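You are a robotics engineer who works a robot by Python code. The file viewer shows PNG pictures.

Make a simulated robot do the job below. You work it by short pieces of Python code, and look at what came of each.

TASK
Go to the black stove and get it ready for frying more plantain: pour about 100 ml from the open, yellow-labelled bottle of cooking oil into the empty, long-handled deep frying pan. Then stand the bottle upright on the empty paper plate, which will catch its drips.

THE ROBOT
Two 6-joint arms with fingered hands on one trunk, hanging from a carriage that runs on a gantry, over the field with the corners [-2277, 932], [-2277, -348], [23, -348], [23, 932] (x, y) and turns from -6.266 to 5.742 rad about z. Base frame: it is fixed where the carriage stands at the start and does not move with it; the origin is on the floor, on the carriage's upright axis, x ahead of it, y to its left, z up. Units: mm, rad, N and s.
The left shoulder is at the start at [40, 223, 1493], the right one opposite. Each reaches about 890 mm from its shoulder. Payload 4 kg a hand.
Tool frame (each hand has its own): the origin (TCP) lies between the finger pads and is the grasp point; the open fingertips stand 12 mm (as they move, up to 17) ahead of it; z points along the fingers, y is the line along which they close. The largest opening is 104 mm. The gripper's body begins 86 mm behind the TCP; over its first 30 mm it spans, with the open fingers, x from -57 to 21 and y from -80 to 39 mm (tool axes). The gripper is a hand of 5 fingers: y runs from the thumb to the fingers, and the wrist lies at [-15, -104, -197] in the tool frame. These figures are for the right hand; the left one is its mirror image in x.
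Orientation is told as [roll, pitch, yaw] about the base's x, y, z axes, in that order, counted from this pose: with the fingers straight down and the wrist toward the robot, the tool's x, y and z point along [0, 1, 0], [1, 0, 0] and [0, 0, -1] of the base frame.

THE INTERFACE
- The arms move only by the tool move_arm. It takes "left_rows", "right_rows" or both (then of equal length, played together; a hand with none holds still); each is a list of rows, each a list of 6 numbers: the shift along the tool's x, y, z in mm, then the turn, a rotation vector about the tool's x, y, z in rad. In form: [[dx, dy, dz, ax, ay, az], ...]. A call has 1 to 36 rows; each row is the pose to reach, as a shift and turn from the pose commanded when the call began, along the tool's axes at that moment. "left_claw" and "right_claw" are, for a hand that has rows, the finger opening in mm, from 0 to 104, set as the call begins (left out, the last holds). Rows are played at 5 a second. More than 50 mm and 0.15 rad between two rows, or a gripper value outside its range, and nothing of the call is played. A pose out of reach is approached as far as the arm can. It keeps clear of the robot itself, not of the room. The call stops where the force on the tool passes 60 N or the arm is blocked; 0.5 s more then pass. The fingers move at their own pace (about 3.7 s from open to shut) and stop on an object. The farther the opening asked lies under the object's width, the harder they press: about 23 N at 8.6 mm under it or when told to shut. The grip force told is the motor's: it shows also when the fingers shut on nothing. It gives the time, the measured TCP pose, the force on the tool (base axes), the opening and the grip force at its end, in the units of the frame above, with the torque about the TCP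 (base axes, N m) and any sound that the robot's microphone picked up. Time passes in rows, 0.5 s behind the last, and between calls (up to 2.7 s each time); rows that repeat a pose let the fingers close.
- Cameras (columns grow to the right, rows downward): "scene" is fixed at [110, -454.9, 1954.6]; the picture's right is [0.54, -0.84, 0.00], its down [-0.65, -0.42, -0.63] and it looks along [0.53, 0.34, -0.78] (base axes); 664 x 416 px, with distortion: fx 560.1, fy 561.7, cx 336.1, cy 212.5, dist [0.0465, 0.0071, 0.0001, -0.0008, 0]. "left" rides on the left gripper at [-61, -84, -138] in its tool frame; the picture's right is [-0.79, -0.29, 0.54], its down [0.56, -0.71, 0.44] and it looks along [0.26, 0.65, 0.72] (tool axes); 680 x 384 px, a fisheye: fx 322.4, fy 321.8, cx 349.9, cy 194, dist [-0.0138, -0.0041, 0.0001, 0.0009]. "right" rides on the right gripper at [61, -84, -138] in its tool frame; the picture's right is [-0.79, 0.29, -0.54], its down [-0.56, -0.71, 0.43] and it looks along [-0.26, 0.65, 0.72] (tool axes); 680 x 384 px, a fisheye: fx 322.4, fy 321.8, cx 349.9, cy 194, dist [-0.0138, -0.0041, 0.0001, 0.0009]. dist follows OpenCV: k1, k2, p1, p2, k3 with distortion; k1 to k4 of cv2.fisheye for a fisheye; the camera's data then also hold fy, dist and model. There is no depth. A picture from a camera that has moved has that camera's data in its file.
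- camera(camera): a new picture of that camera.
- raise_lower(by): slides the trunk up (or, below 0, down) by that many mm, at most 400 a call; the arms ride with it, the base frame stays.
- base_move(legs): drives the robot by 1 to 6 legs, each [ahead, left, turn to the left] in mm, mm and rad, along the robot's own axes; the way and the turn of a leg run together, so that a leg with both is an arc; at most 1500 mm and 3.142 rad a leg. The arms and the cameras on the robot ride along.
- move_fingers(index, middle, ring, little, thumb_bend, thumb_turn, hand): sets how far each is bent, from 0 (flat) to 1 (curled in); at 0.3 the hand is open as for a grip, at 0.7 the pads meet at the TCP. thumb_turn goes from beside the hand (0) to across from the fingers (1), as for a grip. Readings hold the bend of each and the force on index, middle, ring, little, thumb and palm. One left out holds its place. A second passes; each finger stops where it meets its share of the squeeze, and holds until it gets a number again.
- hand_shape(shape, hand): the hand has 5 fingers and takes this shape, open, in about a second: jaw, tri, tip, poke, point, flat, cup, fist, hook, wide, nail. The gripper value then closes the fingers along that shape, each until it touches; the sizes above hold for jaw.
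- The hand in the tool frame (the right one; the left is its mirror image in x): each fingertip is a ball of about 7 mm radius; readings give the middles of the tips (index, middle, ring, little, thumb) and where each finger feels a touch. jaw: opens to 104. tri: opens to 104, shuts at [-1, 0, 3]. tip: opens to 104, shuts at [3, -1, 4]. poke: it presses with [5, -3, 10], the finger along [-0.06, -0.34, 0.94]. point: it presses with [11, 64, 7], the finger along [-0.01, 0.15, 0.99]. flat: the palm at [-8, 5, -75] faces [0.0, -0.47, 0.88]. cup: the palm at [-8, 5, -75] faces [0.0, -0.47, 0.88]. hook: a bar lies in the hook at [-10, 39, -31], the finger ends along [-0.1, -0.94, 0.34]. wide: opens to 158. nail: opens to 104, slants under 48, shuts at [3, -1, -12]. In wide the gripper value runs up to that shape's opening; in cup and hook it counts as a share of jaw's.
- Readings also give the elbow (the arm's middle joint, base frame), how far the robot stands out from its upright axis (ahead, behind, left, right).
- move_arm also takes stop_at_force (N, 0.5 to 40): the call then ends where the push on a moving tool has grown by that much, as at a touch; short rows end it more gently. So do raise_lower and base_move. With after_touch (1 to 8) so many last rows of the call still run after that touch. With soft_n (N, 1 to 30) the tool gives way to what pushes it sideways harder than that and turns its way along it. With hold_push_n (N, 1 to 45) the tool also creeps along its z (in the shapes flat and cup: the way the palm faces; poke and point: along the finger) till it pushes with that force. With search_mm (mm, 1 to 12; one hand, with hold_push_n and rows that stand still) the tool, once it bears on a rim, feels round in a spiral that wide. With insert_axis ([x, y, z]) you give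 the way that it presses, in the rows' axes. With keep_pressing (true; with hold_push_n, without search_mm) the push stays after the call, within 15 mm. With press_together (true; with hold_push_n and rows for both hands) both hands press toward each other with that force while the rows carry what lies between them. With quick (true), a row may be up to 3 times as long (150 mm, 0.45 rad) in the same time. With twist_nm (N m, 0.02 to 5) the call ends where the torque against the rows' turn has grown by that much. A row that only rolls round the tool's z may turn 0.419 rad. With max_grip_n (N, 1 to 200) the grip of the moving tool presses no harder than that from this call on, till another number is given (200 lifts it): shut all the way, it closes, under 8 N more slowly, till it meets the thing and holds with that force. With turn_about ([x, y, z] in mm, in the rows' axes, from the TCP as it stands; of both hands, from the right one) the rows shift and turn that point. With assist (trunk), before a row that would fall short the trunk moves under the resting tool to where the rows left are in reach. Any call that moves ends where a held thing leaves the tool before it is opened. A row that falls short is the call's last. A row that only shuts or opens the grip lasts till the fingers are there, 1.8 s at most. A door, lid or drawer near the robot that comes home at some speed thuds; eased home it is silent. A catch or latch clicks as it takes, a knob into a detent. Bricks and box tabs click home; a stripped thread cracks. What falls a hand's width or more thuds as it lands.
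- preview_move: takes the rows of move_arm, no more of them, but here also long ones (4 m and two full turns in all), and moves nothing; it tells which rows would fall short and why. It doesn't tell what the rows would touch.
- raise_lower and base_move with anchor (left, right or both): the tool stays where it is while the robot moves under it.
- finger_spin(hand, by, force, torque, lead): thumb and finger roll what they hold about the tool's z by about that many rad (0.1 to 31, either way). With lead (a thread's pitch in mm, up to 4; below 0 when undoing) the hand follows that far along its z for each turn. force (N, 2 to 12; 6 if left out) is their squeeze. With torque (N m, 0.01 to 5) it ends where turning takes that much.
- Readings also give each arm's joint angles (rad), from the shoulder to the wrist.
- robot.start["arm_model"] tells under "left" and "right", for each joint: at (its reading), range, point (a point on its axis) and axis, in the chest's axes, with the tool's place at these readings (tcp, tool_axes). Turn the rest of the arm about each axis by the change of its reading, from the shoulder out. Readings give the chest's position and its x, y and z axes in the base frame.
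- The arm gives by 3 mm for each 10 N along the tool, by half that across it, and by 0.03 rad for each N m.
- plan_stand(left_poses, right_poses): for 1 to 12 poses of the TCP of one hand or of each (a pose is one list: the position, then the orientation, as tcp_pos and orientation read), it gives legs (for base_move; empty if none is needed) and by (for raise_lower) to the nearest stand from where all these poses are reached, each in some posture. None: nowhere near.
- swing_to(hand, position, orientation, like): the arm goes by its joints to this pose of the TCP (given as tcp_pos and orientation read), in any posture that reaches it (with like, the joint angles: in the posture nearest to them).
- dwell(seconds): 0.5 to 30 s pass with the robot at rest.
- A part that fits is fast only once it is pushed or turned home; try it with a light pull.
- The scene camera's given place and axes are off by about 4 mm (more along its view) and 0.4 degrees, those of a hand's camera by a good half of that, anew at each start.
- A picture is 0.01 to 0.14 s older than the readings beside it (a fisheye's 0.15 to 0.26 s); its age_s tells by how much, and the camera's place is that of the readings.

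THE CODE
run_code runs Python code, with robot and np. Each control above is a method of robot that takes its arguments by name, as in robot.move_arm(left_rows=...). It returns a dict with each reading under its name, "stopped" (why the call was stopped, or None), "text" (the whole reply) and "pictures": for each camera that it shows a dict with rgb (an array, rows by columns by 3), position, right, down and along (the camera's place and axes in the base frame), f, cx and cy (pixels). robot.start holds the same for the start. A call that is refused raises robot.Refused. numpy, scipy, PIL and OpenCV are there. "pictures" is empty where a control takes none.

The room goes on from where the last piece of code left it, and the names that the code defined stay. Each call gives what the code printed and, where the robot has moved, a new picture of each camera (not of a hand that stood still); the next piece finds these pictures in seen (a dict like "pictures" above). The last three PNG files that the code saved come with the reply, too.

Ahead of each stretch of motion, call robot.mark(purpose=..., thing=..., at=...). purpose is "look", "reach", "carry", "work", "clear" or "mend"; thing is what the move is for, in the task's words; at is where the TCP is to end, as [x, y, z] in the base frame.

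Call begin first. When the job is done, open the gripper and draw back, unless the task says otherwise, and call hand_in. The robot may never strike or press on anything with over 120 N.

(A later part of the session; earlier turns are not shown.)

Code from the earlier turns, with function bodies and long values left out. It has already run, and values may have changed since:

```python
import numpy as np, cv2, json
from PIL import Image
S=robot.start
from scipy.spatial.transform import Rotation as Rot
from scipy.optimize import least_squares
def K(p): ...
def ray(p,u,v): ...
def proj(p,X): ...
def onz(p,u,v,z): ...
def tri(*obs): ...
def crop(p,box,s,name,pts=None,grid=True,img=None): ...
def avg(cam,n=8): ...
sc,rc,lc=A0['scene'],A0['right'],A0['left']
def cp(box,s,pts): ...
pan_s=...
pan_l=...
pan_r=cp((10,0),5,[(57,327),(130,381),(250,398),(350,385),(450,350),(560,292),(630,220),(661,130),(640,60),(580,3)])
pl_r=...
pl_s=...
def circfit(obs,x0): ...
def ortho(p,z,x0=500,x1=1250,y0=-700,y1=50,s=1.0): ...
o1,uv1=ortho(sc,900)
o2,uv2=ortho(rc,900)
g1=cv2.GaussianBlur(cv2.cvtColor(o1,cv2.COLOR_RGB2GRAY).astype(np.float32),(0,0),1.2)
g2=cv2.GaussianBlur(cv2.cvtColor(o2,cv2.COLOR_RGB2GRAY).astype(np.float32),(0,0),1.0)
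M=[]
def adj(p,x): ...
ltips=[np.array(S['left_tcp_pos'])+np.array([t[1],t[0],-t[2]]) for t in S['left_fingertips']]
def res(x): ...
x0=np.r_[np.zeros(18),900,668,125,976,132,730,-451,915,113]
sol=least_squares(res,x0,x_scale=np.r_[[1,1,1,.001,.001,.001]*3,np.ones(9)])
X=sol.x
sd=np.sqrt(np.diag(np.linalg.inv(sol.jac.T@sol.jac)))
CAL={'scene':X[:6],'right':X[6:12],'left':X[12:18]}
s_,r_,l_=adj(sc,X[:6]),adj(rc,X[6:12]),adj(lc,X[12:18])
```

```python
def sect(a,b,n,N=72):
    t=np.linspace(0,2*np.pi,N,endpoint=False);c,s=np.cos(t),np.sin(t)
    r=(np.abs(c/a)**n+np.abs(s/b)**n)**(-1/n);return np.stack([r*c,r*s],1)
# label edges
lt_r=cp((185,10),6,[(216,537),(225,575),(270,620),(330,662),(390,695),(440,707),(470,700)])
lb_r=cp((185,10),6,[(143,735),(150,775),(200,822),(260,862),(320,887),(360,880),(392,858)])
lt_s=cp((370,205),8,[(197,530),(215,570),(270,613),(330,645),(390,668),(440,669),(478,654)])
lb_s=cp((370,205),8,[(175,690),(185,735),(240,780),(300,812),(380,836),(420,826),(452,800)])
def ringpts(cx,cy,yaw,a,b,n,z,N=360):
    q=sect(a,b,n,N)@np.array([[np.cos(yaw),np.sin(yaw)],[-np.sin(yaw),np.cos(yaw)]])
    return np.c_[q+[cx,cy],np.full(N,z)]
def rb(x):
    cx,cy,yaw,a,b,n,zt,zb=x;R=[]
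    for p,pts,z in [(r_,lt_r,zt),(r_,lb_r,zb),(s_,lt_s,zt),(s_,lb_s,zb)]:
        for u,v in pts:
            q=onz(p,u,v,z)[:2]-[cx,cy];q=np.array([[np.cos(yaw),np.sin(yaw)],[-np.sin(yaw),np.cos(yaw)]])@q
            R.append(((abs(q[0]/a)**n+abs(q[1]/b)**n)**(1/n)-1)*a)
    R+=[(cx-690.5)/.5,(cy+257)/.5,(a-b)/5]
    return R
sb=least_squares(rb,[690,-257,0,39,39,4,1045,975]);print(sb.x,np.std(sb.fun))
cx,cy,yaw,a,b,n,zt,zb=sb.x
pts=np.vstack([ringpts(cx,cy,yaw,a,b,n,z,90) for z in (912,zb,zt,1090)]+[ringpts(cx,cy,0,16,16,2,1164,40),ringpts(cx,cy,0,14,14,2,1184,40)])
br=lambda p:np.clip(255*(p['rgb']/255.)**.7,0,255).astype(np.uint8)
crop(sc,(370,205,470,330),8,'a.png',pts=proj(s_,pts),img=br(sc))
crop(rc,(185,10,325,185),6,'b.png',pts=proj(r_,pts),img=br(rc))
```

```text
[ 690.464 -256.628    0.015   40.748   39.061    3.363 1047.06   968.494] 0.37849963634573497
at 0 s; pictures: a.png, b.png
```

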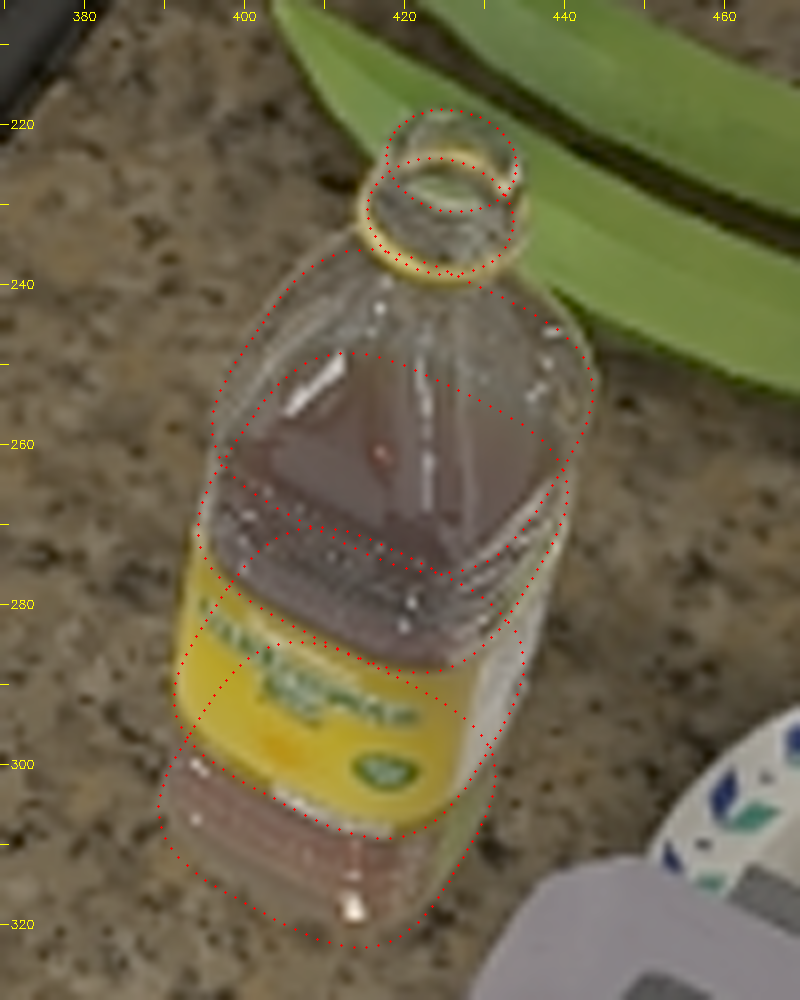

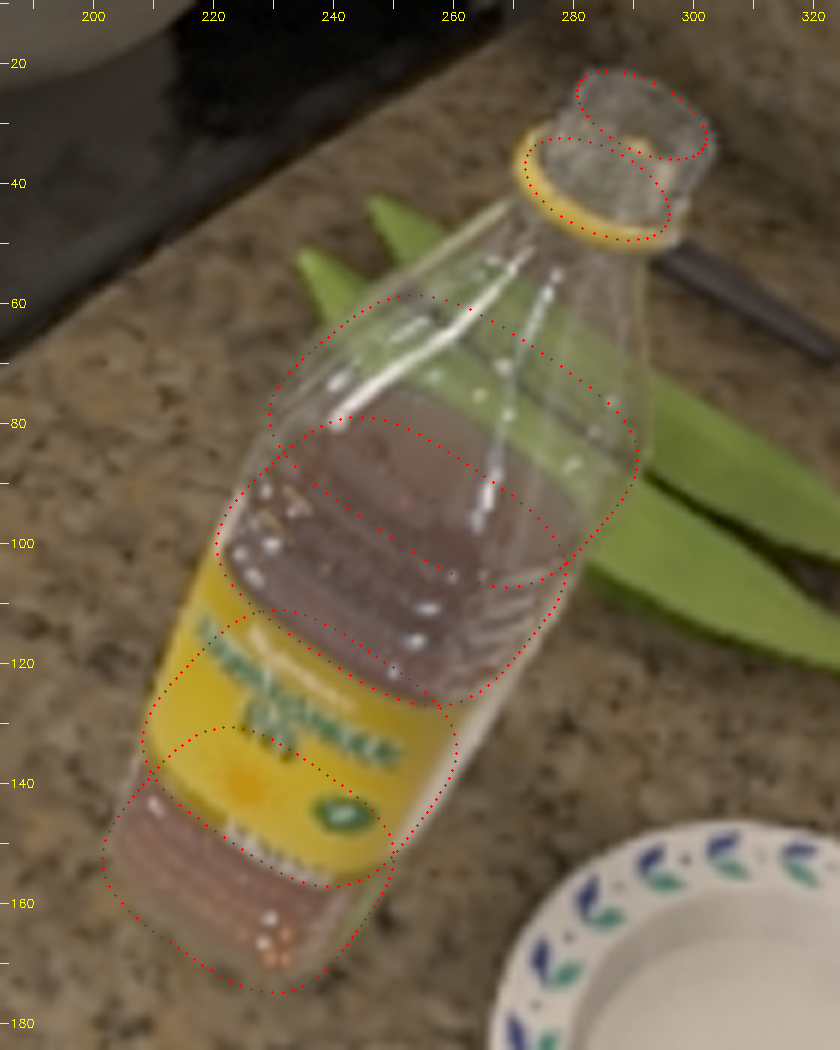

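```python
r=robot.camera(camera='scene');print(r.keys());print(r['text'])
AM=S['arm_model']
def fk(side,q):
    m=AM[side];Rm=np.eye(3);t=np.zeros(3);pts=[]
    for i in range(7):
        p=np.array(m['point'][i]);pts.append(Rm@p+t);a=np.array(m['axis'][i])
        if np.linalg.norm(a)<.5: continue
        Ri=Rot.from_rotvec(a/np.linalg.norm(a)*(q[i]-m['at'][i])).as_matrix()
        t=t+Rm@(p-Ri@p);Rm=Rm@Ri
    return Rm@np.array(m['tcp'])+t,Rm@np.array(m['tool_axes']).T,np.array(pts)
idx=[0,1,3,4,5,6]
def ik(side,p,Rt,chest,q0,head=0):
    Rc=Rot.from_euler('z',head).as_matrix();pl=Rc.T@(np.array(p)-chest);Rl=Rc.T@Rt
    rg=np.array(AM[side]['range'])[idx]
    def f(x):
        q=np.zeros(7);q[idx]=x;a,b,_=fk(side,q)
        return np.r_[a-pl,300*Rot.from_matrix(b@Rl.T).as_rotvec()]
    s=least_squares(f,np.clip(np.array(q0)[idx],rg[:,0]+1e-3,rg[:,1]-1e-3),bounds=(rg[:,0],rg[:,1]))
    q=np.zeros(7);q[idx]=s.x;return q,np.linalg.norm(s.fun),fk(side,q)[2]@Rc.T+chest
R0=np.array([[0,1,0],[1,0,0],[0,0,-1.]]).T
def o2R(o): return Rot.from_euler('xyz',o).as_matrix()@R0
def R2o(Rm): return Rot.from_matrix(Rm@R0.T).as_euler('xyz')
Rg=o2R([np.pi/2,0,0]);print(Rg)
qs=S['right_joint angles']
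for ch in [(0,0,1294),(0,0,1244),(0,0,1194),(20,0,1244),(20,100,1244)]:
    print(ch);q=qs
    for nm,p,ro in [('pre',(690,-330,1015),90),('grasp',(690,-232,1015),90),('lift',(690,-232,1100),90),('mid',(675,-100,1100),45),('pour',(665,-70,1030),7),('plate',(714,-422,1018),90),('back',(714,-500,1018),90)]:
        q,e,pt=ik('right',p,o2R([np.radians(ro),0,0]),np.array(ch,float),q);print('  ',nm,q.round(2),round(e,1),'elbow',pt[3].round(),'wrist',pt[5].round())
# wall
for uv in [(445,104),(340,308)]: print('wall/counter',onz(r_,*uv,912))
for uv in [(588,414),(652,226)]: print('wall/counter s',onz(s_,*uv,912))
for uv in [(242,345),(250,334),(262,380)]: print('floor',onz(r_,*uv,0))
crop(rc,(220,270,600,384),3,'a.png')
```

```text
dict_keys(['stopped', 'text', 'taken', 'pictures'])
taken
[[ 0.  1.  0.]
 [ 0.  0.  1.]
 [ 1.  0. -0.]]
(0, 0, 1294)
   pre [ 0.98  0.48  0.    0.37  1.86 -1.35 -0.16] 18.3 elbow [ 310. -383. 1150.] wrist [ 567. -517. 1010.]
   grasp [ 0.77  0.36  0.    0.79  1.82 -1.18  0.03] 0.0 elbow [ 286. -344. 1084.] wrist [ 586. -429. 1000.]
   lift [ 0.72  0.4   0.    1.14  1.72 -1.12  0.35] 0.0 elbow [ 272. -356. 1075.] wrist [ 586. -429. 1085.]
   mid [ 0.76 -0.06  0.    1.55  0.54 -1.51  0.5 ] 0.0 elbow [ 299. -201. 1067.] wrist [ 571. -250. 1229.]
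   pour [ 0.76 -0.4   0.    1.35 -0.3  -1.48  0.15] 3.9 elbow [ 281.  -89. 1086.] wrist [ 563. -113. 1224.]
   plate [ 1.    0.59  0.    0.37  1.85 -1.34 -0.11] 68.1 elbow [ 297. -413. 1164.] wrist [ 544. -576. 1036.]
   back [ 0.99  0.67  0.    0.37  1.86 -1.35 -0.09] 103.5 elbow [ 281. -438. 1172.] wrist [ 515. -624. 1051.]
(0, 0, 1244)
   pre [ 1.05  0.5   0.    0.37  1.83 -1.38 -0.09] 2.4 elbow [ 318. -387. 1121.] wrist [ 583. -526. 1001.]
   grasp [ 0.72  0.38  0.    1.03  1.76 -1.13  0.23] 0.0 elbow [ 274. -352. 1024.] wrist [ 586. -429. 1000.]
   lift [ 0.74  0.41  0.    1.26  1.67 -1.12  0.5 ] 0.0 elbow [ 275. -361. 1032.] wrist [ 586. -429. 1085.]
   mid [ 0.85 -0.07  0.    1.57  0.53 -1.6   0.56] 0.0 elbow [ 318. -200. 1040.] wrist [ 571. -250. 1229.]
   pour [ 0.85 -0.4   0.    1.37 -0.29 -1.59  0.15] 6.0 elbow [ 298.  -89. 1058.] wrist [ 565. -115. 1224.]
   plate [ 1.07  0.6   0.    0.37  1.82 -1.38 -0.05] 53.7 elbow [ 304. -417. 1134.] wrist [ 557. -585. 1025.]
   back [ 1.06  0.69  0.    0.37  1.83 -1.39 -0.03] 89.9 elbow [ 287. -442. 1141.] wrist [ 525. -633. 1038.]
(0, 0, 1194)
   pre [ 0.91  0.53  0.    0.78  1.84 -1.31  0.18] 0.0 elbow [ 293. -398. 1036.] wrist [ 586. -527. 1000.]
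   grasp [ 0.72  0.4   0.    1.18  1.71 -1.12  0.4 ] 0.0 elbow [ 272. -358.  976.] wrist [ 586. -429. 1000.]
   lift [ 0.78  0.43  0.    1.33  1.62 -1.13  0.64] 0.0 elbow [ 283. -365.  994.] wrist [ 586. -429. 1085.]
   mid [ 0.94 -0.07  0.    1.57  0.54 -1.67  0.61] 0.0 elbow [ 336. -200. 1017.] wrist [ 571. -250. 1229.]
   pour [ 0.95 -0.4   0.    1.37 -0.28 -1.68  0.17] 5.9 elbow [ 315.  -89. 1034.] wrist [ 565. -115. 1224.]
   plate [ 1.14  0.61  0.    0.37  1.78 -1.41  0.02] 41.7 elbow [ 310. -419. 1105.] wrist [ 568. -592. 1017.]
   back [ 1.14  0.7   0.    0.37  1.8  -1.42  0.04] 78.6 elbow [ 292. -444. 1111.] wrist [ 534. -640. 1028.]
(20, 0, 1244)
   pre [ 0.82  0.54  0.    0.76  1.91 -1.31  0.09] 0.0 elbow [ 297. -399. 1065.] wrist [ 586. -527. 1000.]
   grasp [ 0.63  0.41  0.    1.18  1.77 -1.1   0.3 ] 0.0 elbow [ 271. -360. 1007.] wrist [ 586. -429. 1000.]
   lift [ 0.66  0.44  0.    1.38  1.68 -1.09  0.56] 0.0 elbow [ 276. -371. 1018.] wrist [ 586. -429. 1085.]
   mid [ 0.8  -0.07  0.    1.67  0.53 -1.65  0.58] 0.0 elbow [ 328. -198. 1027.] wrist [ 571. -250. 1229.]
   pour [ 0.82 -0.4   0.    1.45 -0.27 -1.64  0.13] 15.2 elbow [ 312.  -89. 1049.] wrist [ 571. -125. 1224.]
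   plate [ 1.05  0.61  0.    0.37  1.84 -1.41 -0.06] 41.4 elbow [ 320. -421. 1132.] wrist [ 569. -592. 1021.]
   back [ 1.05  0.71  0.    0.37  1.85 -1.43 -0.04] 78.4 elbow [ 302. -446. 1139.] wrist [ 537. -641. 1035.]
(20, 100, 1244)
   pre [ 1.03  0.64  0.    0.37  1.87 -1.46 -0.08] 31.4 elbow [ 312. -329. 1129.] wrist [ 555. -506. 1014.]
   grasp [ 0.83  0.54  0.    0.75  1.91 -1.31  0.08] 0.0 elbow [ 298. -300. 1067.] wrist [ 586. -429. 1000.]
   lift [ 0.79  0.59  0.    1.06  1.88 -1.24  0.36] 0.0 elbow [ 285. -316. 1066.] wrist [ 586. -429. 1085.]
   mid [ 0.8   0.22  0.    1.65  0.82 -1.61  0.59] 0.0 elbow [ 323. -197. 1032.] wrist [ 571. -250. 1229.]
   pour [ 0.79 -0.21  0.    1.58 -0.11 -1.72  0.09] 0.0 elbow [ 320.  -52. 1028.] wrist [ 561. -109. 1224.]
   plate [ 1.05  0.73  0.    0.36  1.86 -1.43 -0.03] 89.7 elbow [ 297. -352. 1142.] wrist [ 527. -553. 1038.]
   back [ 1.04  0.81  0.    0.36  1.87 -1.42 -0.02] 131.9 elbow [ 280. -372. 1149.] wrist [ 495. -591. 1052.]
wall/counter [1409.825 -707.457  912.   ]
wall/counter [ 553.066 -558.421  912.   ]
wall/counter s [ 666.07  -636.881  912.   ]
wall/counter s [1175.591 -625.343  912.   ]
floor [ 550.456 -634.337    0.   ]
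floor [ 611.791 -645.973    0.   ]
floor [ 446.599 -775.462    0.   ]
at 0 s; pictures: a.png
```

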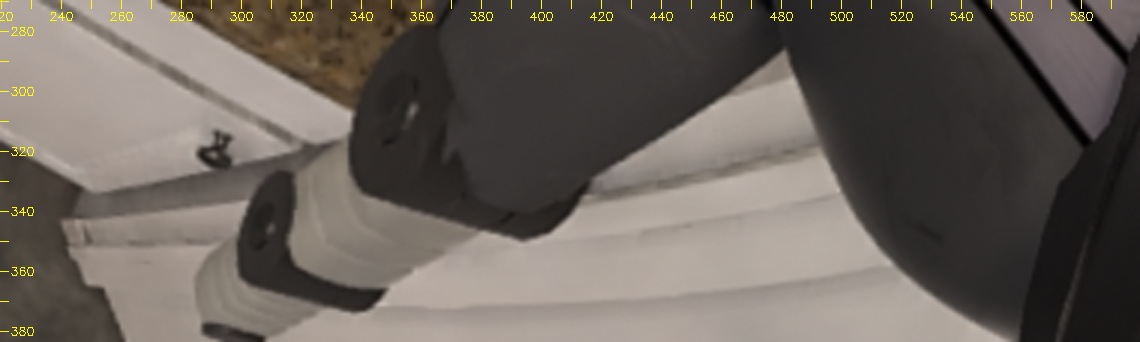

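```python
def Rt(psi,tilt=0):  # psi: heading of tool z when upright (deg); tilt: bottle top leans along that heading
    return Rot.from_euler('z',np.radians(psi-90)).as_matrix()@o2R([np.radians(90-tilt),0,0])
for dz in (-150,-230,-280):
    ch=np.array([0,0,1494.+dz])
    for side in ('left','right'):
        q,e,pt=ik(side,S[side+'_tcp_pos'],R0,ch,S[side+'_joint angles']);print(dz,side,q.round(2),round(e,1),pt[3].round())
for ch in [(0,0,1244),(0,0,1214)]:
    print(ch);q=qs
    for nm,p,ps,ti in [('pre',(672,-325,1030),75,0),('grasp',(690,-232,1022),90,0),('lift',(690,-232,1080),90,0),('mid',(685,-130,1080),95,45),('pour',(690,-80,1030),98,78),('pour',(690,-80,1025),98,86),('plate',(735,-433,1025),30,0),('plate',(738,-440,1025),15,0),('back',(630,-470,1050),15,0)]:
        q,e,pt=ik('right',p,Rt(ps,ti),np.array(ch,float),q);print('  ',nm,q.round(2),round(e,1),'elbow',pt[3].round(),'wrist',pt[5].round())
```

```text
-150 left [ 0.78  0.49  0.    1.72  0.51 -1.84  0.07] 0.0 [ 276.  386. 1151.]
-150 right [ 0.22  1.61  0.    2.37  1.28 -1.25  0.86] 0.0 [  67. -567. 1364.]
-230 left [ 1.    0.46  0.    1.66  0.48 -2.    0.04] 0.0 [ 315.  377. 1123.]
-230 right [ 0.2   2.14  0.    2.28  1.69 -0.87  0.8 ] 0.0 [  33. -513. 1452.]
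-280 left [ 1.12  0.45  0.    1.57  0.46 -2.01  0.01] 18.4 [ 332.  373. 1106.]
-280 right [ 0.19  2.4   0.    2.17  2.04 -0.75  0.59] 0.0 [  21. -455. 1469.]
(0, 0, 1244)
   pre [ 0.51  0.58  0.    1.32  1.82 -0.85  0.4 ] 0.0 elbow [ 207. -411. 1007.] wrist [ 520. -488. 1015.]
   grasp [ 0.72  0.39  0.    1.06  1.75 -1.13  0.26] 0.0 elbow [ 273. -353. 1024.] wrist [ 586. -429. 1007.]
   lift [ 0.73  0.41  0.    1.22  1.69 -1.12  0.45] 0.0 elbow [ 273. -359. 1028.] wrist [ 586. -429. 1065.]
   mid [ 0.87  0.04  0.    1.46  0.7  -1.56  0.45] 0.0 elbow [ 323. -237. 1046.] wrist [ 594. -289. 1209.]
   pour [ 0.91 -0.3   0.    1.3  -0.04 -1.57  0.09] 0.0 elbow [ 319. -122. 1067.] wrist [ 594. -150. 1220.]
   pour [ 0.91 -0.35  0.    1.26 -0.2  -1.54  0.03] 0.0 elbow [ 314. -104. 1070.] wrist [ 591. -123. 1221.]
   plate [ 0.47  0.35  0.    1.29  0.19 -0.2   1.69] 0.0 elbow [ 214. -340.  969.] wrist [ 512. -441. 1010.]
   plate [ 0.48  0.32  0.    1.1  -1.16 -0.25  3.  ] 0.6 elbow [ 218. -330.  968.] wrist [ 520. -390. 1011.]
   back [ 0.14  0.5   0.    1.61 -0.67 -0.44  2.71] 0.0 elbow [ 113. -387.  949.] wrist [ 412. -420. 1035.]
(0, 0, 1214)
   pre [ 0.52  0.6   0.    1.39  1.77 -0.84  0.51] 0.0 elbow [ 207. -417.  982.] wrist [ 520. -488. 1015.]
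   grasp [ 0.72  0.4   0.    1.15  1.72 -1.12  0.36] 0.0 elbow [ 272. -356.  995.] wrist [ 586. -429. 1007.]
   lift [ 0.75  0.42  0.    1.28  1.66 -1.12  0.53] 0.0 elbow [ 276. -362. 1004.] wrist [ 586. -429. 1065.]
   mid [ 0.92  0.04  0.    1.46  0.7  -1.61  0.49] 0.0 elbow [ 333. -237. 1031.] wrist [ 594. -289. 1209.]
   pour [ 0.97 -0.3   0.    1.3  -0.03 -1.62  0.11] 0.0 elbow [ 328. -122. 1052.] wrist [ 594. -150. 1220.]
   pour [ 0.97 -0.35  0.    1.26 -0.2  -1.59  0.04] 0.0 elbow [ 323. -104. 1055.] wrist [ 591. -123. 1221.]
   plate [ 0.48  0.36  0.    1.35  0.18 -0.28  1.72] 0.0 elbow [ 216. -345.  943.] wrist [ 512. -441. 1010.]
   plate [ 0.5   0.29  0.    1.2  -0.84 -0.31  2.65] 0.0 elbow [ 224. -323.  939.] wrist [ 520. -390. 1010.]
   back [ 0.17  0.51  0.    1.69 -0.53 -0.52  2.56] 0.0 elbow [ 121. -392.  924.] wrist [ 412. -420. 1035.]
at 0 s; pictures: none, as the robot has not moved
```

```python
CMD={'p':np.array([441.7,-392.5,1239.]),'R':R0.copy()}
def rows_of(poses):
    return [list(map(float,np.r_[CMD['R'].T@(np.array(p)-CMD['p']),Rot.from_matrix(CMD['R'].T@Rm).as_rotvec()])) for p,Rm in poses]
def ease(n): 
    t=np.arange(1,n+1)/n;return t*t*(3-2*t)
def line(p1,R1,n,p0=None,Ra=None):
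    p0=CMD['p'] if p0 is None else np.array(p0,float);Ra=CMD['R'] if Ra is None else Ra
    rv=Rot.from_matrix(Ra.T@R1).as_rotvec()
    return [(p0+(np.array(p1)-p0)*s,Ra@Rot.from_rotvec(rv*s).as_matrix()) for s in ease(n)]
LAST=S
def show(r):
    print('t',r['time_s'],'stopped',r['stopped'])
    for l in r['text'].split('\n'):
        if not l.startswith('left_') and not l.startswith(('chest axes','time_s','trunk travel')): print('  ',l)
def go(poses,quiet=False,**kw):
    global LAST
    r=robot.move_arm(right_rows=rows_of(poses),**kw);LAST=r
    if r['stopped'] is None: CMD['p'],CMD['R']=np.array(poses[-1][0],float),poses[-1][1]
    else: CMD['p'],CMD['R']=np.array(r['right_tcp_pos']),o2R(r['right_orientation'])
    if not quiet: show(r)
    return r
def check(poses,step=2,chest=None,q=None):
    q=LAST['right_joint angles'] if q is None else q;ch=np.array(LAST['chest position'] if chest is None else chest,float)
    for i,(p,Rm) in enumerate(poses):
        q,e,pt=ik('right',p,Rm,ch,q)
        if i%step==0 or i==len(poses)-1: print(i,np.round(p),q.round(2),round(e,1),'elb',pt[3].round(),'wr',pt[5].round())
    return q
B0=np.array([690.5,-256.7])
def appr(d,psi,z): 
    return np.r_[B0-d*np.array([np.cos(np.radians(psi)),np.sin(np.radians(psi))]),z],Rt(psi)
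path=line(*appr(80,78,1248),18);q=check(path)
print(robot.preview_move(right_rows=rows_of(path))['text'])
check([appr(80-97*s,78+12*min(1,s*1.4),1028-6*s) for s in ease(10)],1,chest=(0,0,1274),q=q)
```

```text
0 [ 444. -392. 1239.] [-0.12  1.22  0.    2.34  0.8  -1.23  0.78] 0.0 elb [  56. -547. 1374.] wr [ 339. -410. 1436.]
2 [ 459. -388. 1240.] [-0.07  1.18  0.    2.29  0.88 -1.2   0.75] 0.0 elb [  61. -541. 1360.] wr [ 352. -425. 1433.]
4 [ 485. -382. 1241.] [ 0.02  1.09  0.    2.17  1.01 -1.15  0.7 ] 0.0 elb [  74. -529. 1336.] wr [ 374. -450. 1422.]
6 [ 520. -373. 1242.] [ 0.13  0.98  0.    2.02  1.17 -1.1   0.63] 0.0 elb [  95. -510. 1309.] wr [ 402. -478. 1401.]
8 [ 558. -364. 1244.] [ 0.24  0.87  0.    1.84  1.34 -1.04  0.56] 0.0 elb [ 121. -487. 1286.] wr [ 433. -501. 1368.]
10 [ 596. -354. 1245.] [ 0.34  0.77  0.    1.63  1.51 -1.    0.47] 0.0 elb [ 151. -462. 1270.] wr [ 464. -515. 1327.]
12 [ 630. -346. 1246.] [ 0.44  0.67  0.    1.43  1.68 -0.97  0.37] 0.0 elb [ 181. -438. 1263.] wr [ 493. -518. 1287.]
14 [ 657. -339. 1247.] [ 0.52  0.61  0.    1.24  1.82 -0.97  0.28] 0.0 elb [ 207. -419. 1264.] wr [ 516. -513. 1254.]
16 [ 672. -335. 1248.] [ 0.58  0.57  0.    1.12  1.91 -0.97  0.22] 0.0 elb [ 224. -409. 1267.] wr [ 529. -507. 1236.]
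17 [ 674. -335. 1248.] [ 0.59  0.56  0.    1.1   1.92 -0.97  0.21] 0.0 elb [ 226. -407. 1268.] wr [ 531. -506. 1233.]
every row is in reach
right fingertips at the last pose, as now bent (base frame): [[731.0, -343.0, 1258.0], [732.0, -342.0, 1237.0], [731.0, -346.0, 1216.0], [724.0, -363.0, 1192.0], [616.0, -320.0, 1247.0]]
0 [ 675. -332. 1028.] [ 0.6   0.56  0.    1.08  1.92 -0.99  0.2 ] 0.0 elb [ 229. -405. 1049.] wr [ 533. -505. 1013.]
1 [ 678. -325. 1027.] [ 0.62  0.54  0.    1.05  1.91 -1.02  0.19] 0.0 elb [ 237. -400. 1052.] wr [ 540. -501. 1012.]
2 [ 682. -315. 1027.] [ 0.66  0.52  0.    1.    1.89 -1.06  0.17] 0.0 elb [ 248. -393. 1056.] wr [ 550. -495. 1012.]
3 [ 686. -302. 1026.] [ 0.7   0.49  0.    0.94  1.88 -1.11  0.14] 0.0 elb [ 260. -384. 1062.] wr [ 561. -487. 1011.]
4 [ 689. -288. 1025.] [ 0.75  0.46  0.    0.88  1.86 -1.15  0.11] 0.0 elb [ 272. -376. 1069.] wr [ 572. -478. 1010.]
5 [ 690. -274. 1024.] [ 0.79  0.43  0.    0.81  1.84 -1.2   0.08] 0.0 elb [ 283. -367. 1076.] wr [ 582. -469. 1009.]
6 [ 690. -261. 1023.] [ 0.79  0.41  0.    0.82  1.83 -1.2   0.09] 0.0 elb [ 286. -361. 1074.] wr [ 586. -458. 1008.]
7 [ 690. -250. 1023.] [ 0.77  0.4   0.    0.87  1.81 -1.18  0.11] 0.0 elb [ 282. -356. 1067.] wr [ 586. -447. 1008.]
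8 [ 690. -242. 1022.] [ 0.76  0.39  0.    0.9   1.8  -1.17  0.12] 0.0 elb [ 281. -353. 1063.] wr [ 586. -440. 1007.]
9 [ 690. -240. 1022.] [ 0.75  0.38  0.    0.91  1.8  -1.16  0.13] 0.0 elb [ 280. -352. 1061.] wr [ 586. -437. 1007.]
at 0 s; pictures: scene
```

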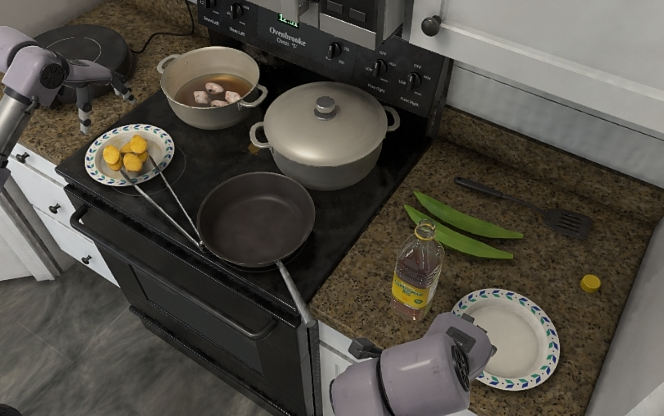

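```python
robot.mark(purpose='reach',thing='bottle of cooking oil',at=[690,-240,1022])
r=go(path)
def cam(name,n=6): return adj(avg(name,n),CAL[name])
A1={k:avg(k) for k in ['scene','right']}
crop(A1['right'],(0,0,680,384),2,'a.png',pts=proj(adj(A1['right'],CAL['right']),pts),grid=False)
```

```text
t 4.1 stopped None
   right_tcp_pos: [672.9, -332.9, 1247.0]
   right_orientation: [1.576, 0.003, -0.205]
   right_wrist_force: [-0.5, -0.1, -0.1]
   right_torque: [-0.01, 0.01, 0.01]
   right_gripper_width: 103.8
   right_gripper_force: 0.0
   right_shape: jaw
   right_bend: [0.3, 0.3, 0.3, 0.3, 0.3, 0.98]
   right_finger forces: [0.0, 0.0, 0.0, 0.1, 0.1, 0.1]
   right_fingertips: [[11.3, 58.5, 3.8], [-9.7, 58.9, 4.4], [-30.5, 58.4, 0.1], [-54.6, 55.3, -18.7], [-0.1, -59.3, 2.1]]
   right_joint angles: [0.59, 0.56, 0.0, 1.093, 1.922, -0.981, 0.209]
   right_elbow: [228.9, -405.1, 1268.1]
   right joints allow a turn about the tool's z of: [1.396, -0.524]
   robot x, y, heading: [-0.3, -3.1, 0.0]
   stands out: [746.0, 94.0, 487.0, 561.0]
   chest position: [0.0, -0.6, 1494.2]
at 4 s; pictures: scene, right, a.png
```

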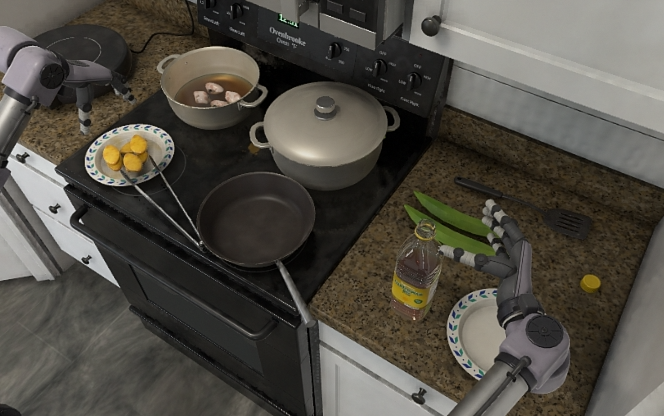

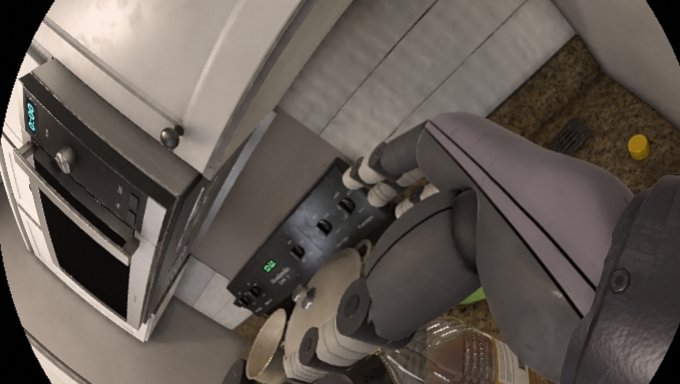

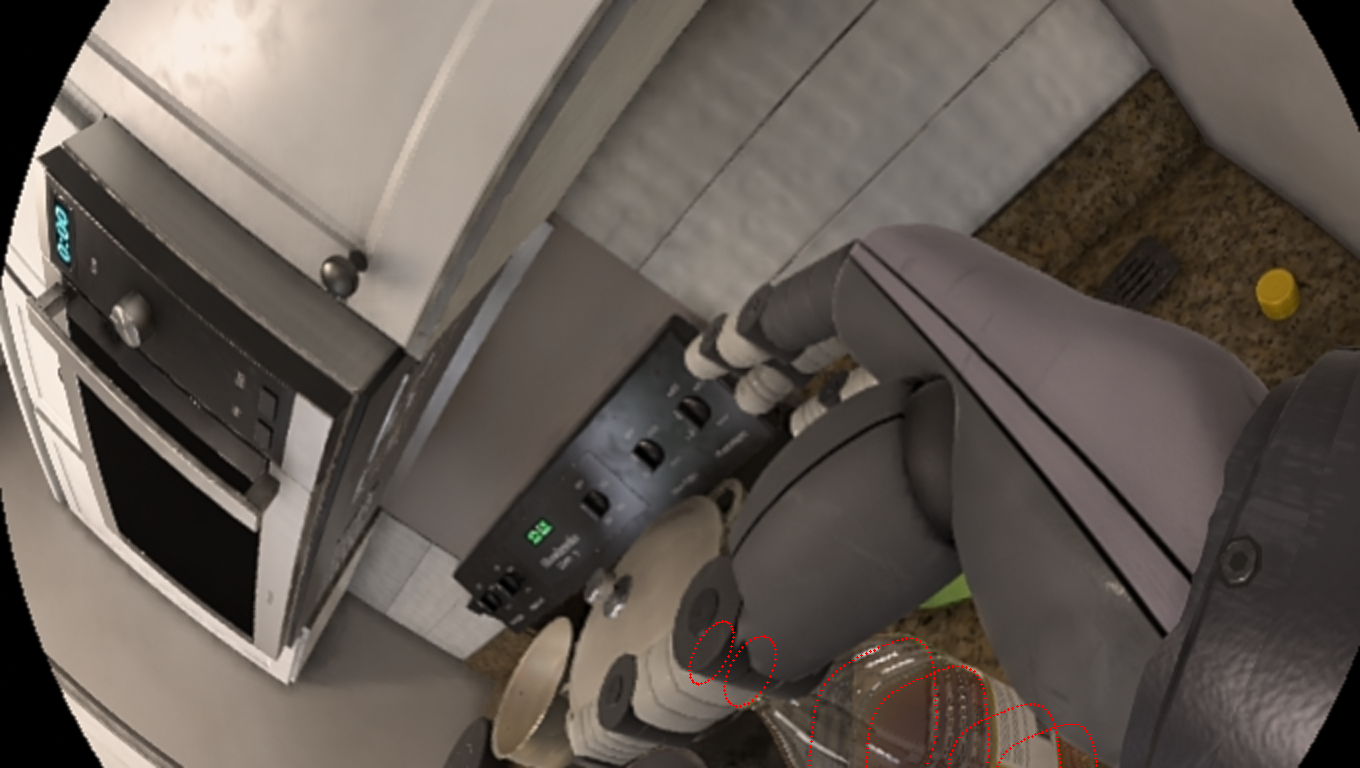

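```python
z0=r['chest position'][2]
r=robot.raise_lower(by=-220,anchor='left');LAST=r;print(r['text'])
CMD['p']=CMD['p']+[0,0,r['chest position'][2]-z0]
A2={k:avg(k) for k in ['scene','right','left']}
crop(A2['right'],(0,0,680,384),2,'a.png',pts=proj(adj(A2['right'],CAL['right']),pts),grid=False)
```

```text
time_s: 7.7
left_tcp_pos: [592.8, 424.3, 1185.6]
left_orientation: [-0.002, -0.001, -0.001]
left_wrist_force: [0.6, 0.9, 0.3]
left_torque: [-0.01, 0.03, -0.02]
left_gripper_width: 103.8
left_gripper_force: 0.0
left_shape: jaw
left_bend: [0.3, 0.3, 0.3, 0.3, 0.3, 0.98]
left_finger forces: [0.0, 0.0, 0.0, 0.0, 0.0, 0.0]
left_fingertips: [[-11.0, 58.0, 3.8], [10.5, 59.0, 4.5], [31.2, 59.2, -0.4], [54.4, 55.1, -18.3], [0.6, -59.2, 2.0]]
left_joint angles: [0.972, 0.466, 0.0, 1.67, 0.483, -1.984, 0.049]
left_elbow: [310.7, 379.9, 1127.5]
right_tcp_pos: [673.9, -334.6, 1027.8]
right_orientation: [1.575, 0.003, -0.205]
right_wrist_force: [-0.3, -0.1, -0.4]
right_torque: [0.01, -0.01, 0.03]
right_gripper_width: 103.8
right_gripper_force: 0.0
right_shape: jaw
right_bend: [0.3, 0.3, 0.3, 0.3, 0.3, 0.98]
right_finger forces: [0.0, 0.1, 0.1, 0.0, 0.0, 0.0]
right_fingertips: [[11.3, 58.5, 3.8], [-9.7, 58.9, 4.4], [-30.5, 58.4, 0.1], [-54.6, 55.3, -18.7], [-0.1, -59.3, 2.1]]
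right_joint angles: [0.592, 0.562, 0.0, 1.091, 1.922, -0.981, 0.209]
right_elbow: [231.9, -404.0, 1049.4]
trunk travel left (down, up): [-446.0, 354.0]
robot x, y, heading: [-0.3, -3.1, 0.0]
stands out: [746.0, 94.0, 487.0, 561.0]
chest position: [0.1, -0.2, 1272.4]
chest axes: [[1.0, 0.0, -0.0001], [0.0, 1.0, 0.0], [0.0001, 0.0, 1.0]]
at 8 s; pictures: scene, right, a.png
```

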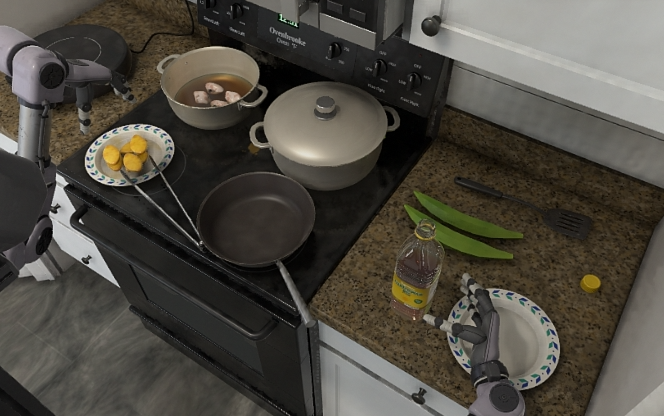

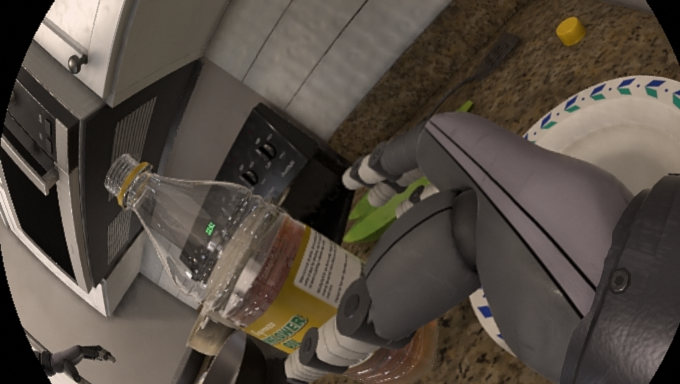

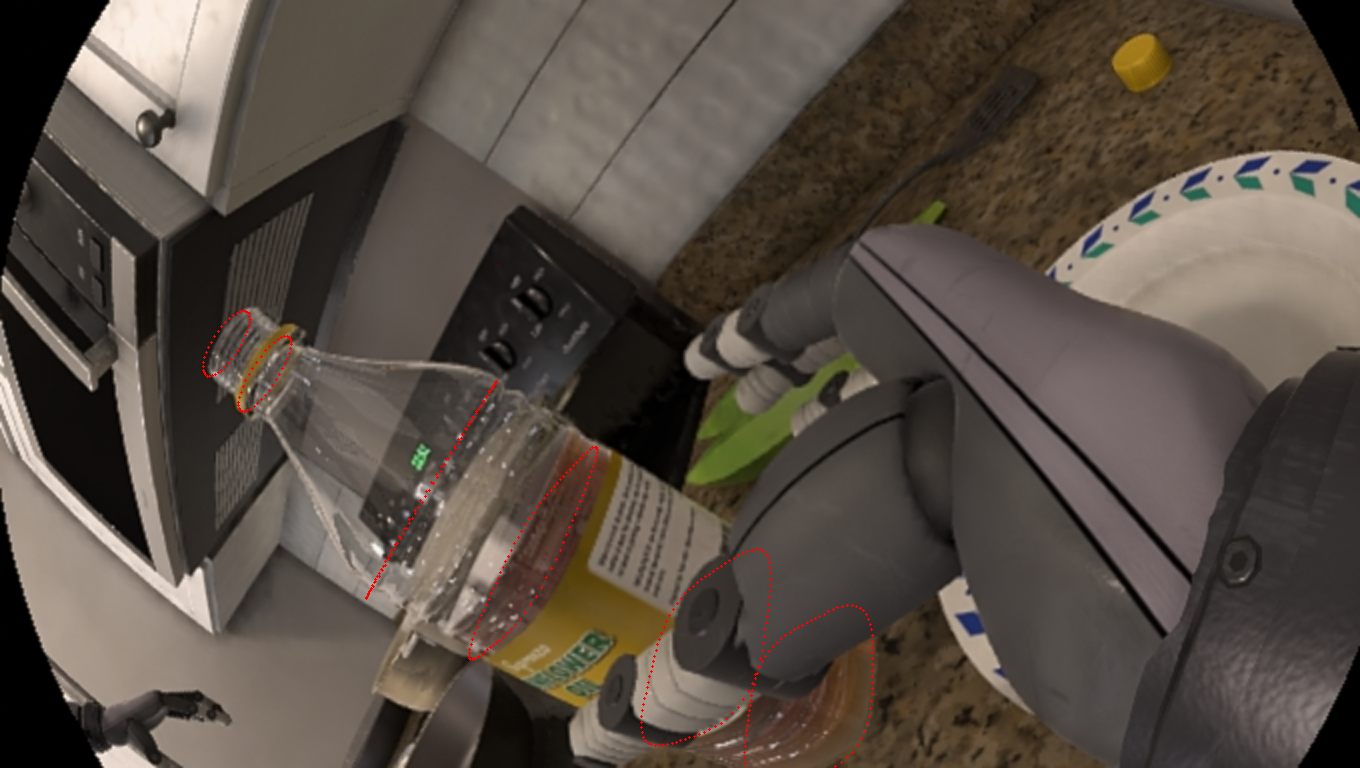

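```python
r2=adj(A2['right'],CAL['right'])
def plane_view(p,O,ex,ez,xr,zr,s,name,gam=.8,marks=None):
    xs=np.arange(xr[0],xr[1],1/s);zs=np.arange(zr[1],zr[0],-1/s);Z,Xx=np.meshgrid(zs,xs,indexing='ij')
    P=np.array(O)+Xx.reshape(-1,1)*ex+Z.reshape(-1,1)*ez
    uv=proj(p,P).reshape(Z.shape+(2,)).astype(np.float32)
    im=cv2.remap(p['rgb'],uv[...,0],uv[...,1],cv2.INTER_CUBIC);im=np.clip(255*(im/255.)**gam,0,255).astype(np.uint8)
    for z in range(int(np.ceil(zr[0]/10)*10),int(zr[1]),10):
        Y=int((zr[1]-z)*s);cv2.line(im,(0,Y),(10,Y),(0,255,255),1);cv2.putText(im,str(z),(12,Y+4),0,.4,(0,255,255),1)
    for x in range(int(np.ceil(xr[0]/10)*10),int(xr[1]),10):
        Xp=int((x-xr[0])*s);cv2.line(im,(Xp,0),(Xp,10),(0,255,255),1);cv2.putText(im,str(x),(Xp-10,22),0,.4,(0,255,255),1)
    if marks is not None:
        nn=np.cross(ex,ez)
        for m in marks:
            d=m-p['position'];h=p['position']+d*((np.array(O)-p['position'])@nn)/(d@nn)-O
            cv2.circle(im,(int((h@ex-xr[0])*s),int((zr[1]-h@ez)*s)),1,(255,0,0),-1)
    if name: Image.fromarray(im).save(name)
    return im
v=np.r_[B0-r2['position'][:2],0];print(r2['position'],np.linalg.norm(v));v/=np.linalg.norm(v);ex2=np.array([v[1],-v[0],0]);EZ=np.array([0,0,1.])
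plane_view(r2,np.r_[B0,0],ex2,EZ,(-70,70),(1010,1200),6,'a.png');
crop(A2['right'],(190,180,350,360),6,'b.png')
```

```text
[ 565.158 -453.042 1088.147] 232.93970631490785
at 8 s; pictures: a.png, b.png
```

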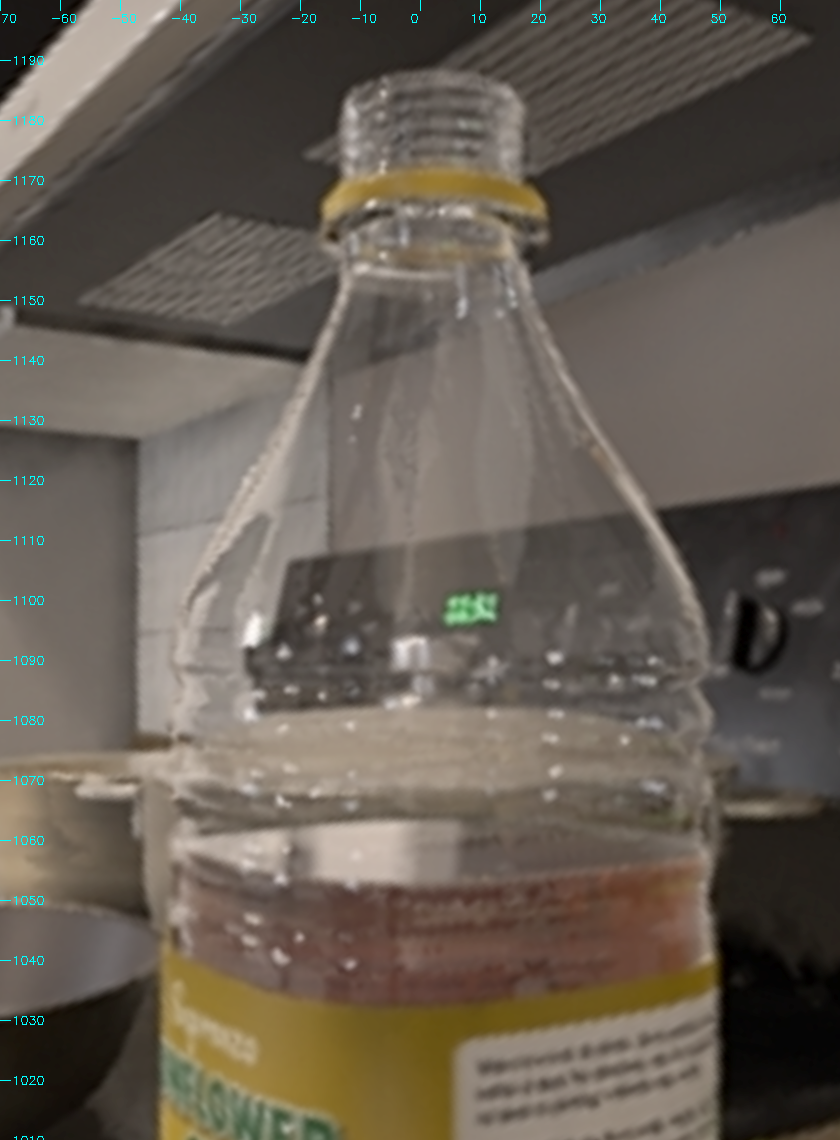

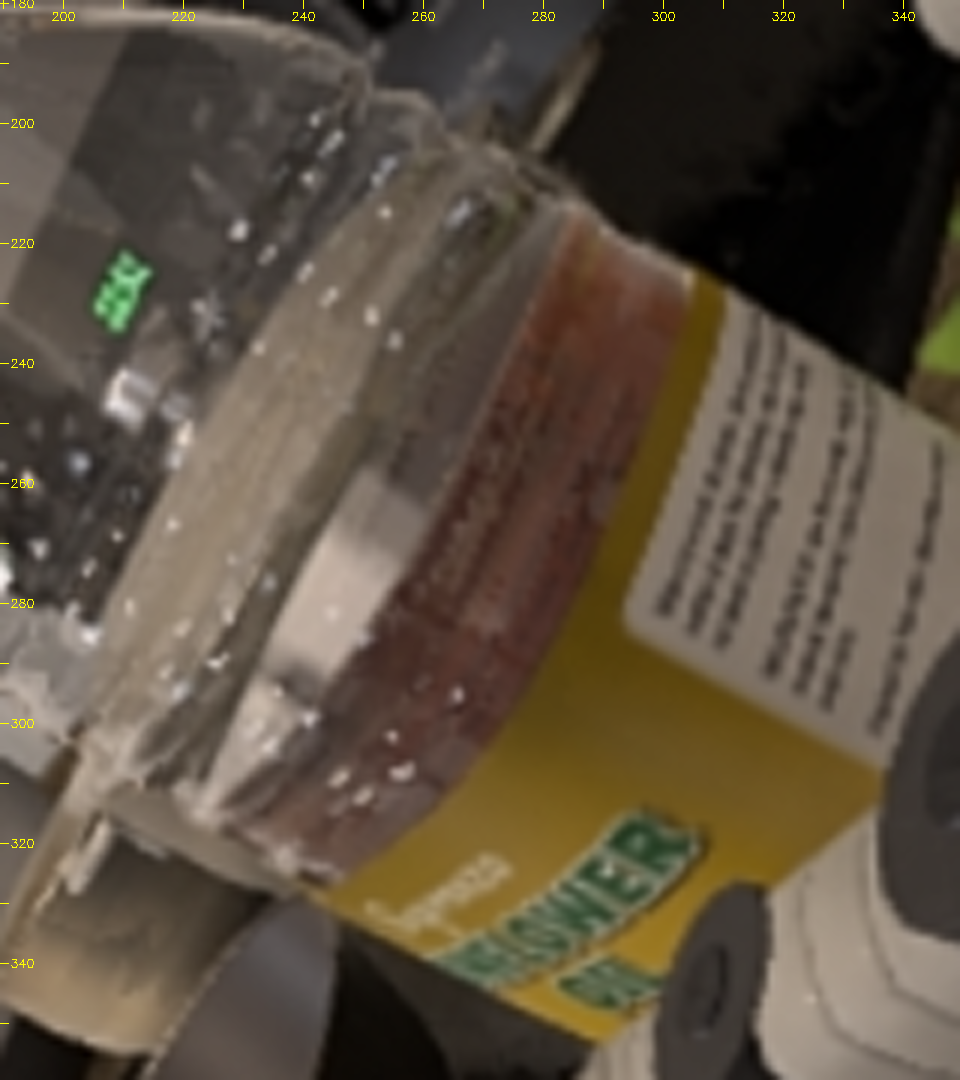

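```python
rc2=A2['right'];rc1=A1['right']
def pv2uv(p,O,ex,ez,xr,zr,s,pts): return [tuple(proj(p,np.array(O)+(xr[0]+x/s)*ex+(zr[1]-y/s)*ez)[0]) for x,y in pts]
f2=lambda q:pv2uv(r2,np.r_[B0,0],ex2,EZ,(-70,70),(1010,1200),6,q)
ring2=f2([(435,210)])[0];mouth2=f2([(434,107)])[0]
lt_2=f2([(200,974),(260,992),(330,1003),(420,1007),(500,1003),(600,990),(680,972)])
sil2=f2([(161,1020),(720,1020),(161,1100),(721,1100)])
oil2=f2([(230,868),(320,880),(420,886),(520,883),(620,872),(300,826),(420,820),(540,822)])
def sq(q,a,b,n,yaw):
    q=np.array([[np.cos(yaw),np.sin(yaw)],[-np.sin(yaw),np.cos(yaw)]])@q
    return ((np.abs(q[0]/a)**n+np.abs(q[1]/b)**n)**(1/n)-1)*a
def ycent(p,box):
    x0,y0,x1,y1=box;a=p['rgb'][y0:y1,x0:x1].astype(float);m=(a[...,0]>95)&(a[...,2]<.3*a[...,0]);yy,xx=np.nonzero(m);return xx.mean()+x0,yy.mean()+y0
caps=[ycent(sc,(575,270,605,298)),ycent(rc1,(622,128,656,165)),ycent(rc2,(550,10,592,50))];print(caps)
def res2(x):
    s,r,r1,rr=adj(sc,x[:6]),adj(rc,x[6:12]),adj(rc1,x[6:12]+x[37:43]),adj(rc2,x[6:12]+x[43:49])
    cx,cy,yaw,a,b,n,zt,zb,zr,zm=x[27:37];c=np.array([cx,cy])
    R=[res(x[:27]),x[37:40]/.7,x[40:43]/.003,x[43:46]/.7,x[46:49]/.003]
    for p,pts_,z in [(r,lt_r,zt),(r,lb_r,zb),(s,lt_s,zt),(s,lb_s,zb)]: R.append([sq(onz(p,u,v,z)[:2]-c,a,b,n,yaw)/.8 for u,v in pts_])
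    R.append([sq(onz(rr,u,v,zt)[:2]-c,a,b,n,yaw)/1.5 for u,v in lt_2])
    for u,v in sil2:
        o,d=ray(rr,u,v);t=np.linspace(150,320,400);R.append([sq((o[:2,None]+d[:2,None]*t)-c[:,None],a,b,n,yaw).min()/.4])
    for p,uv,w in [(s,(425,231.3),.5),(r,(284.5,40.5),.7),(rr,ring2,.7)]: R.append((proj(p,[cx,cy,zr])[0]-uv)/w)
    for p,uv,w in [(s,(426,225),.7),(r,(291.5,29),1),(rr,mouth2,1)]: R.append((proj(p,[cx,cy,zm])[0]-uv)/w)
    R.append(np.array(tri((s,*caps[0]),(r1,*caps[1]),(rr,*caps[2]))[1])/1.)
    return np.concatenate(R)
x0=np.r_[X,692,-257,0,40,40,3.4,1044,966,1163,1183,np.zeros(12)]
sol=least_squares(res2,x0,x_scale=np.r_[[1,1,1,.001,.001,.001]*3,np.ones(9),1,1,.01,1,1,.1,1,1,1,1,[1,1,1,.001,.001,.001]*2],max_nfev=40);X2=sol.x
sd=np.sqrt(np.diag(np.linalg.inv(sol.jac.T@sol.jac)))
print(X2[:18].reshape(3,6),X2[18:27],'\nbottle',X2[27:37],sd[27:37],X2[37:],np.std(sol.fun))
CAL={'scene':X2[:6],'right':X2[6:12],'left':X2[12:18]}
Rm=o2R(r['right_orientation']);tips=[np.array(r['right_tcp_pos'])+Rm@t for t in r['right_fingertips']]
crop(A2['scene'],(380,250,570,416),5,'a.png',pts=proj(adj(sc,CAL['scene']),np.vstack([tips,ringpts(*X2[23:25],0,X2[26],X2[26],2,X2[25],90)])))
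```

```text
[(np.float64(589.4114832535885), np.float64(282.60765550239233)), (np.float64(637.9812834224599), np.float64(146.2433155080214)), (np.float64(569.7626811594203), np.float64(31.10144927536232))]
[[-2.421  0.555 -5.423 -0.002 -0.003 -0.001]
 [ 0.786 -0.299  2.356 -0.002  0.002  0.001]
 [ 1.855 -0.249  2.005 -0.004  0.002  0.002]] [ 907.926  664.793  126.792  976.027  132.668  716.586 -448.928  927.427
  110.592] 
bottle [ 692.87  -257.53     0.019   40.65    39.552    3.287 1042.176  963.373
 1162.569 1180.076] [1.609 0.751 0.021 0.5   0.598 0.182 0.933 1.278 0.992 1.108] [ 0.091 -0.089 -0.137  0.001  0.002 -0.001 -0.334 -0.02   0.599  0.001
  0.001  0.001] 0.6134442934382822
at 8 s; pictures: a.png
```

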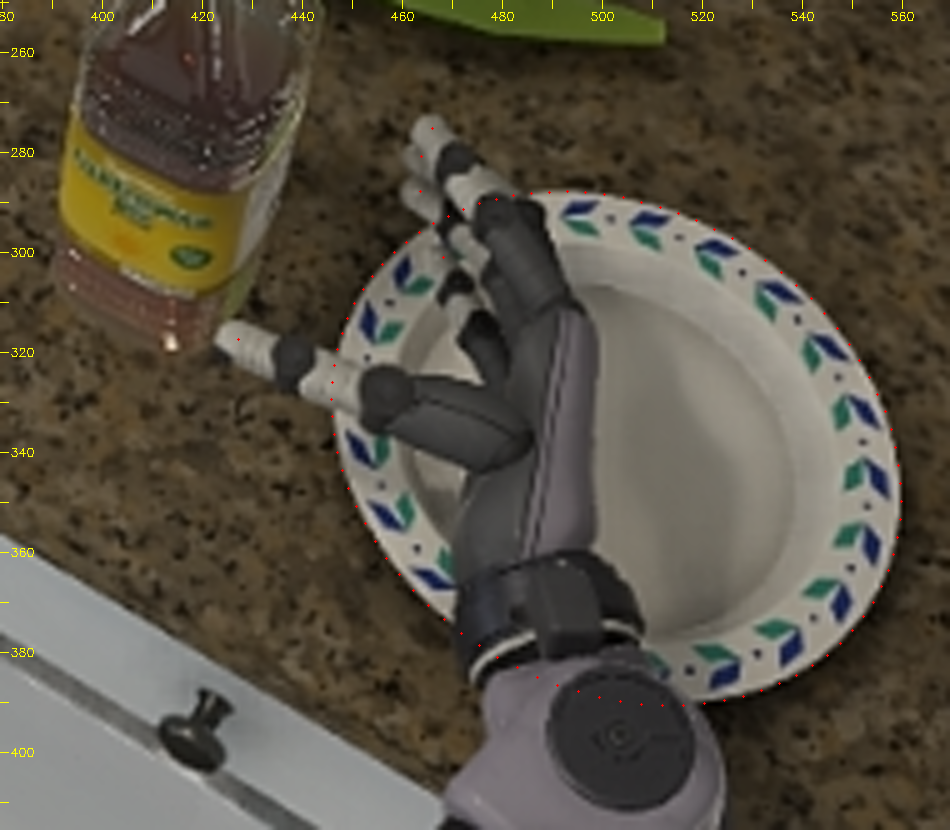

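```python
s_=adj(sc,CAL['scene']);B0=X2[27:29].copy();ZC=908.
s1=adj(A1['scene'],CAL['scene']);p1=np.array([672.9,-332.9,1247.]);R1=o2R([1.576,.003,-.205])
O=p1+R1[:,0]*6
mk=[O+R1[:,1]*a+R1[:,2]*(b-18) for a,b in sect(40.5,39.5,3.3,120)]
plane_view(s1,O,R1[:,1],R1[:,2],(-100,100),(-130,50),5,'a.png',marks=mk);
```

```text
at 8 s; pictures: a.png
```

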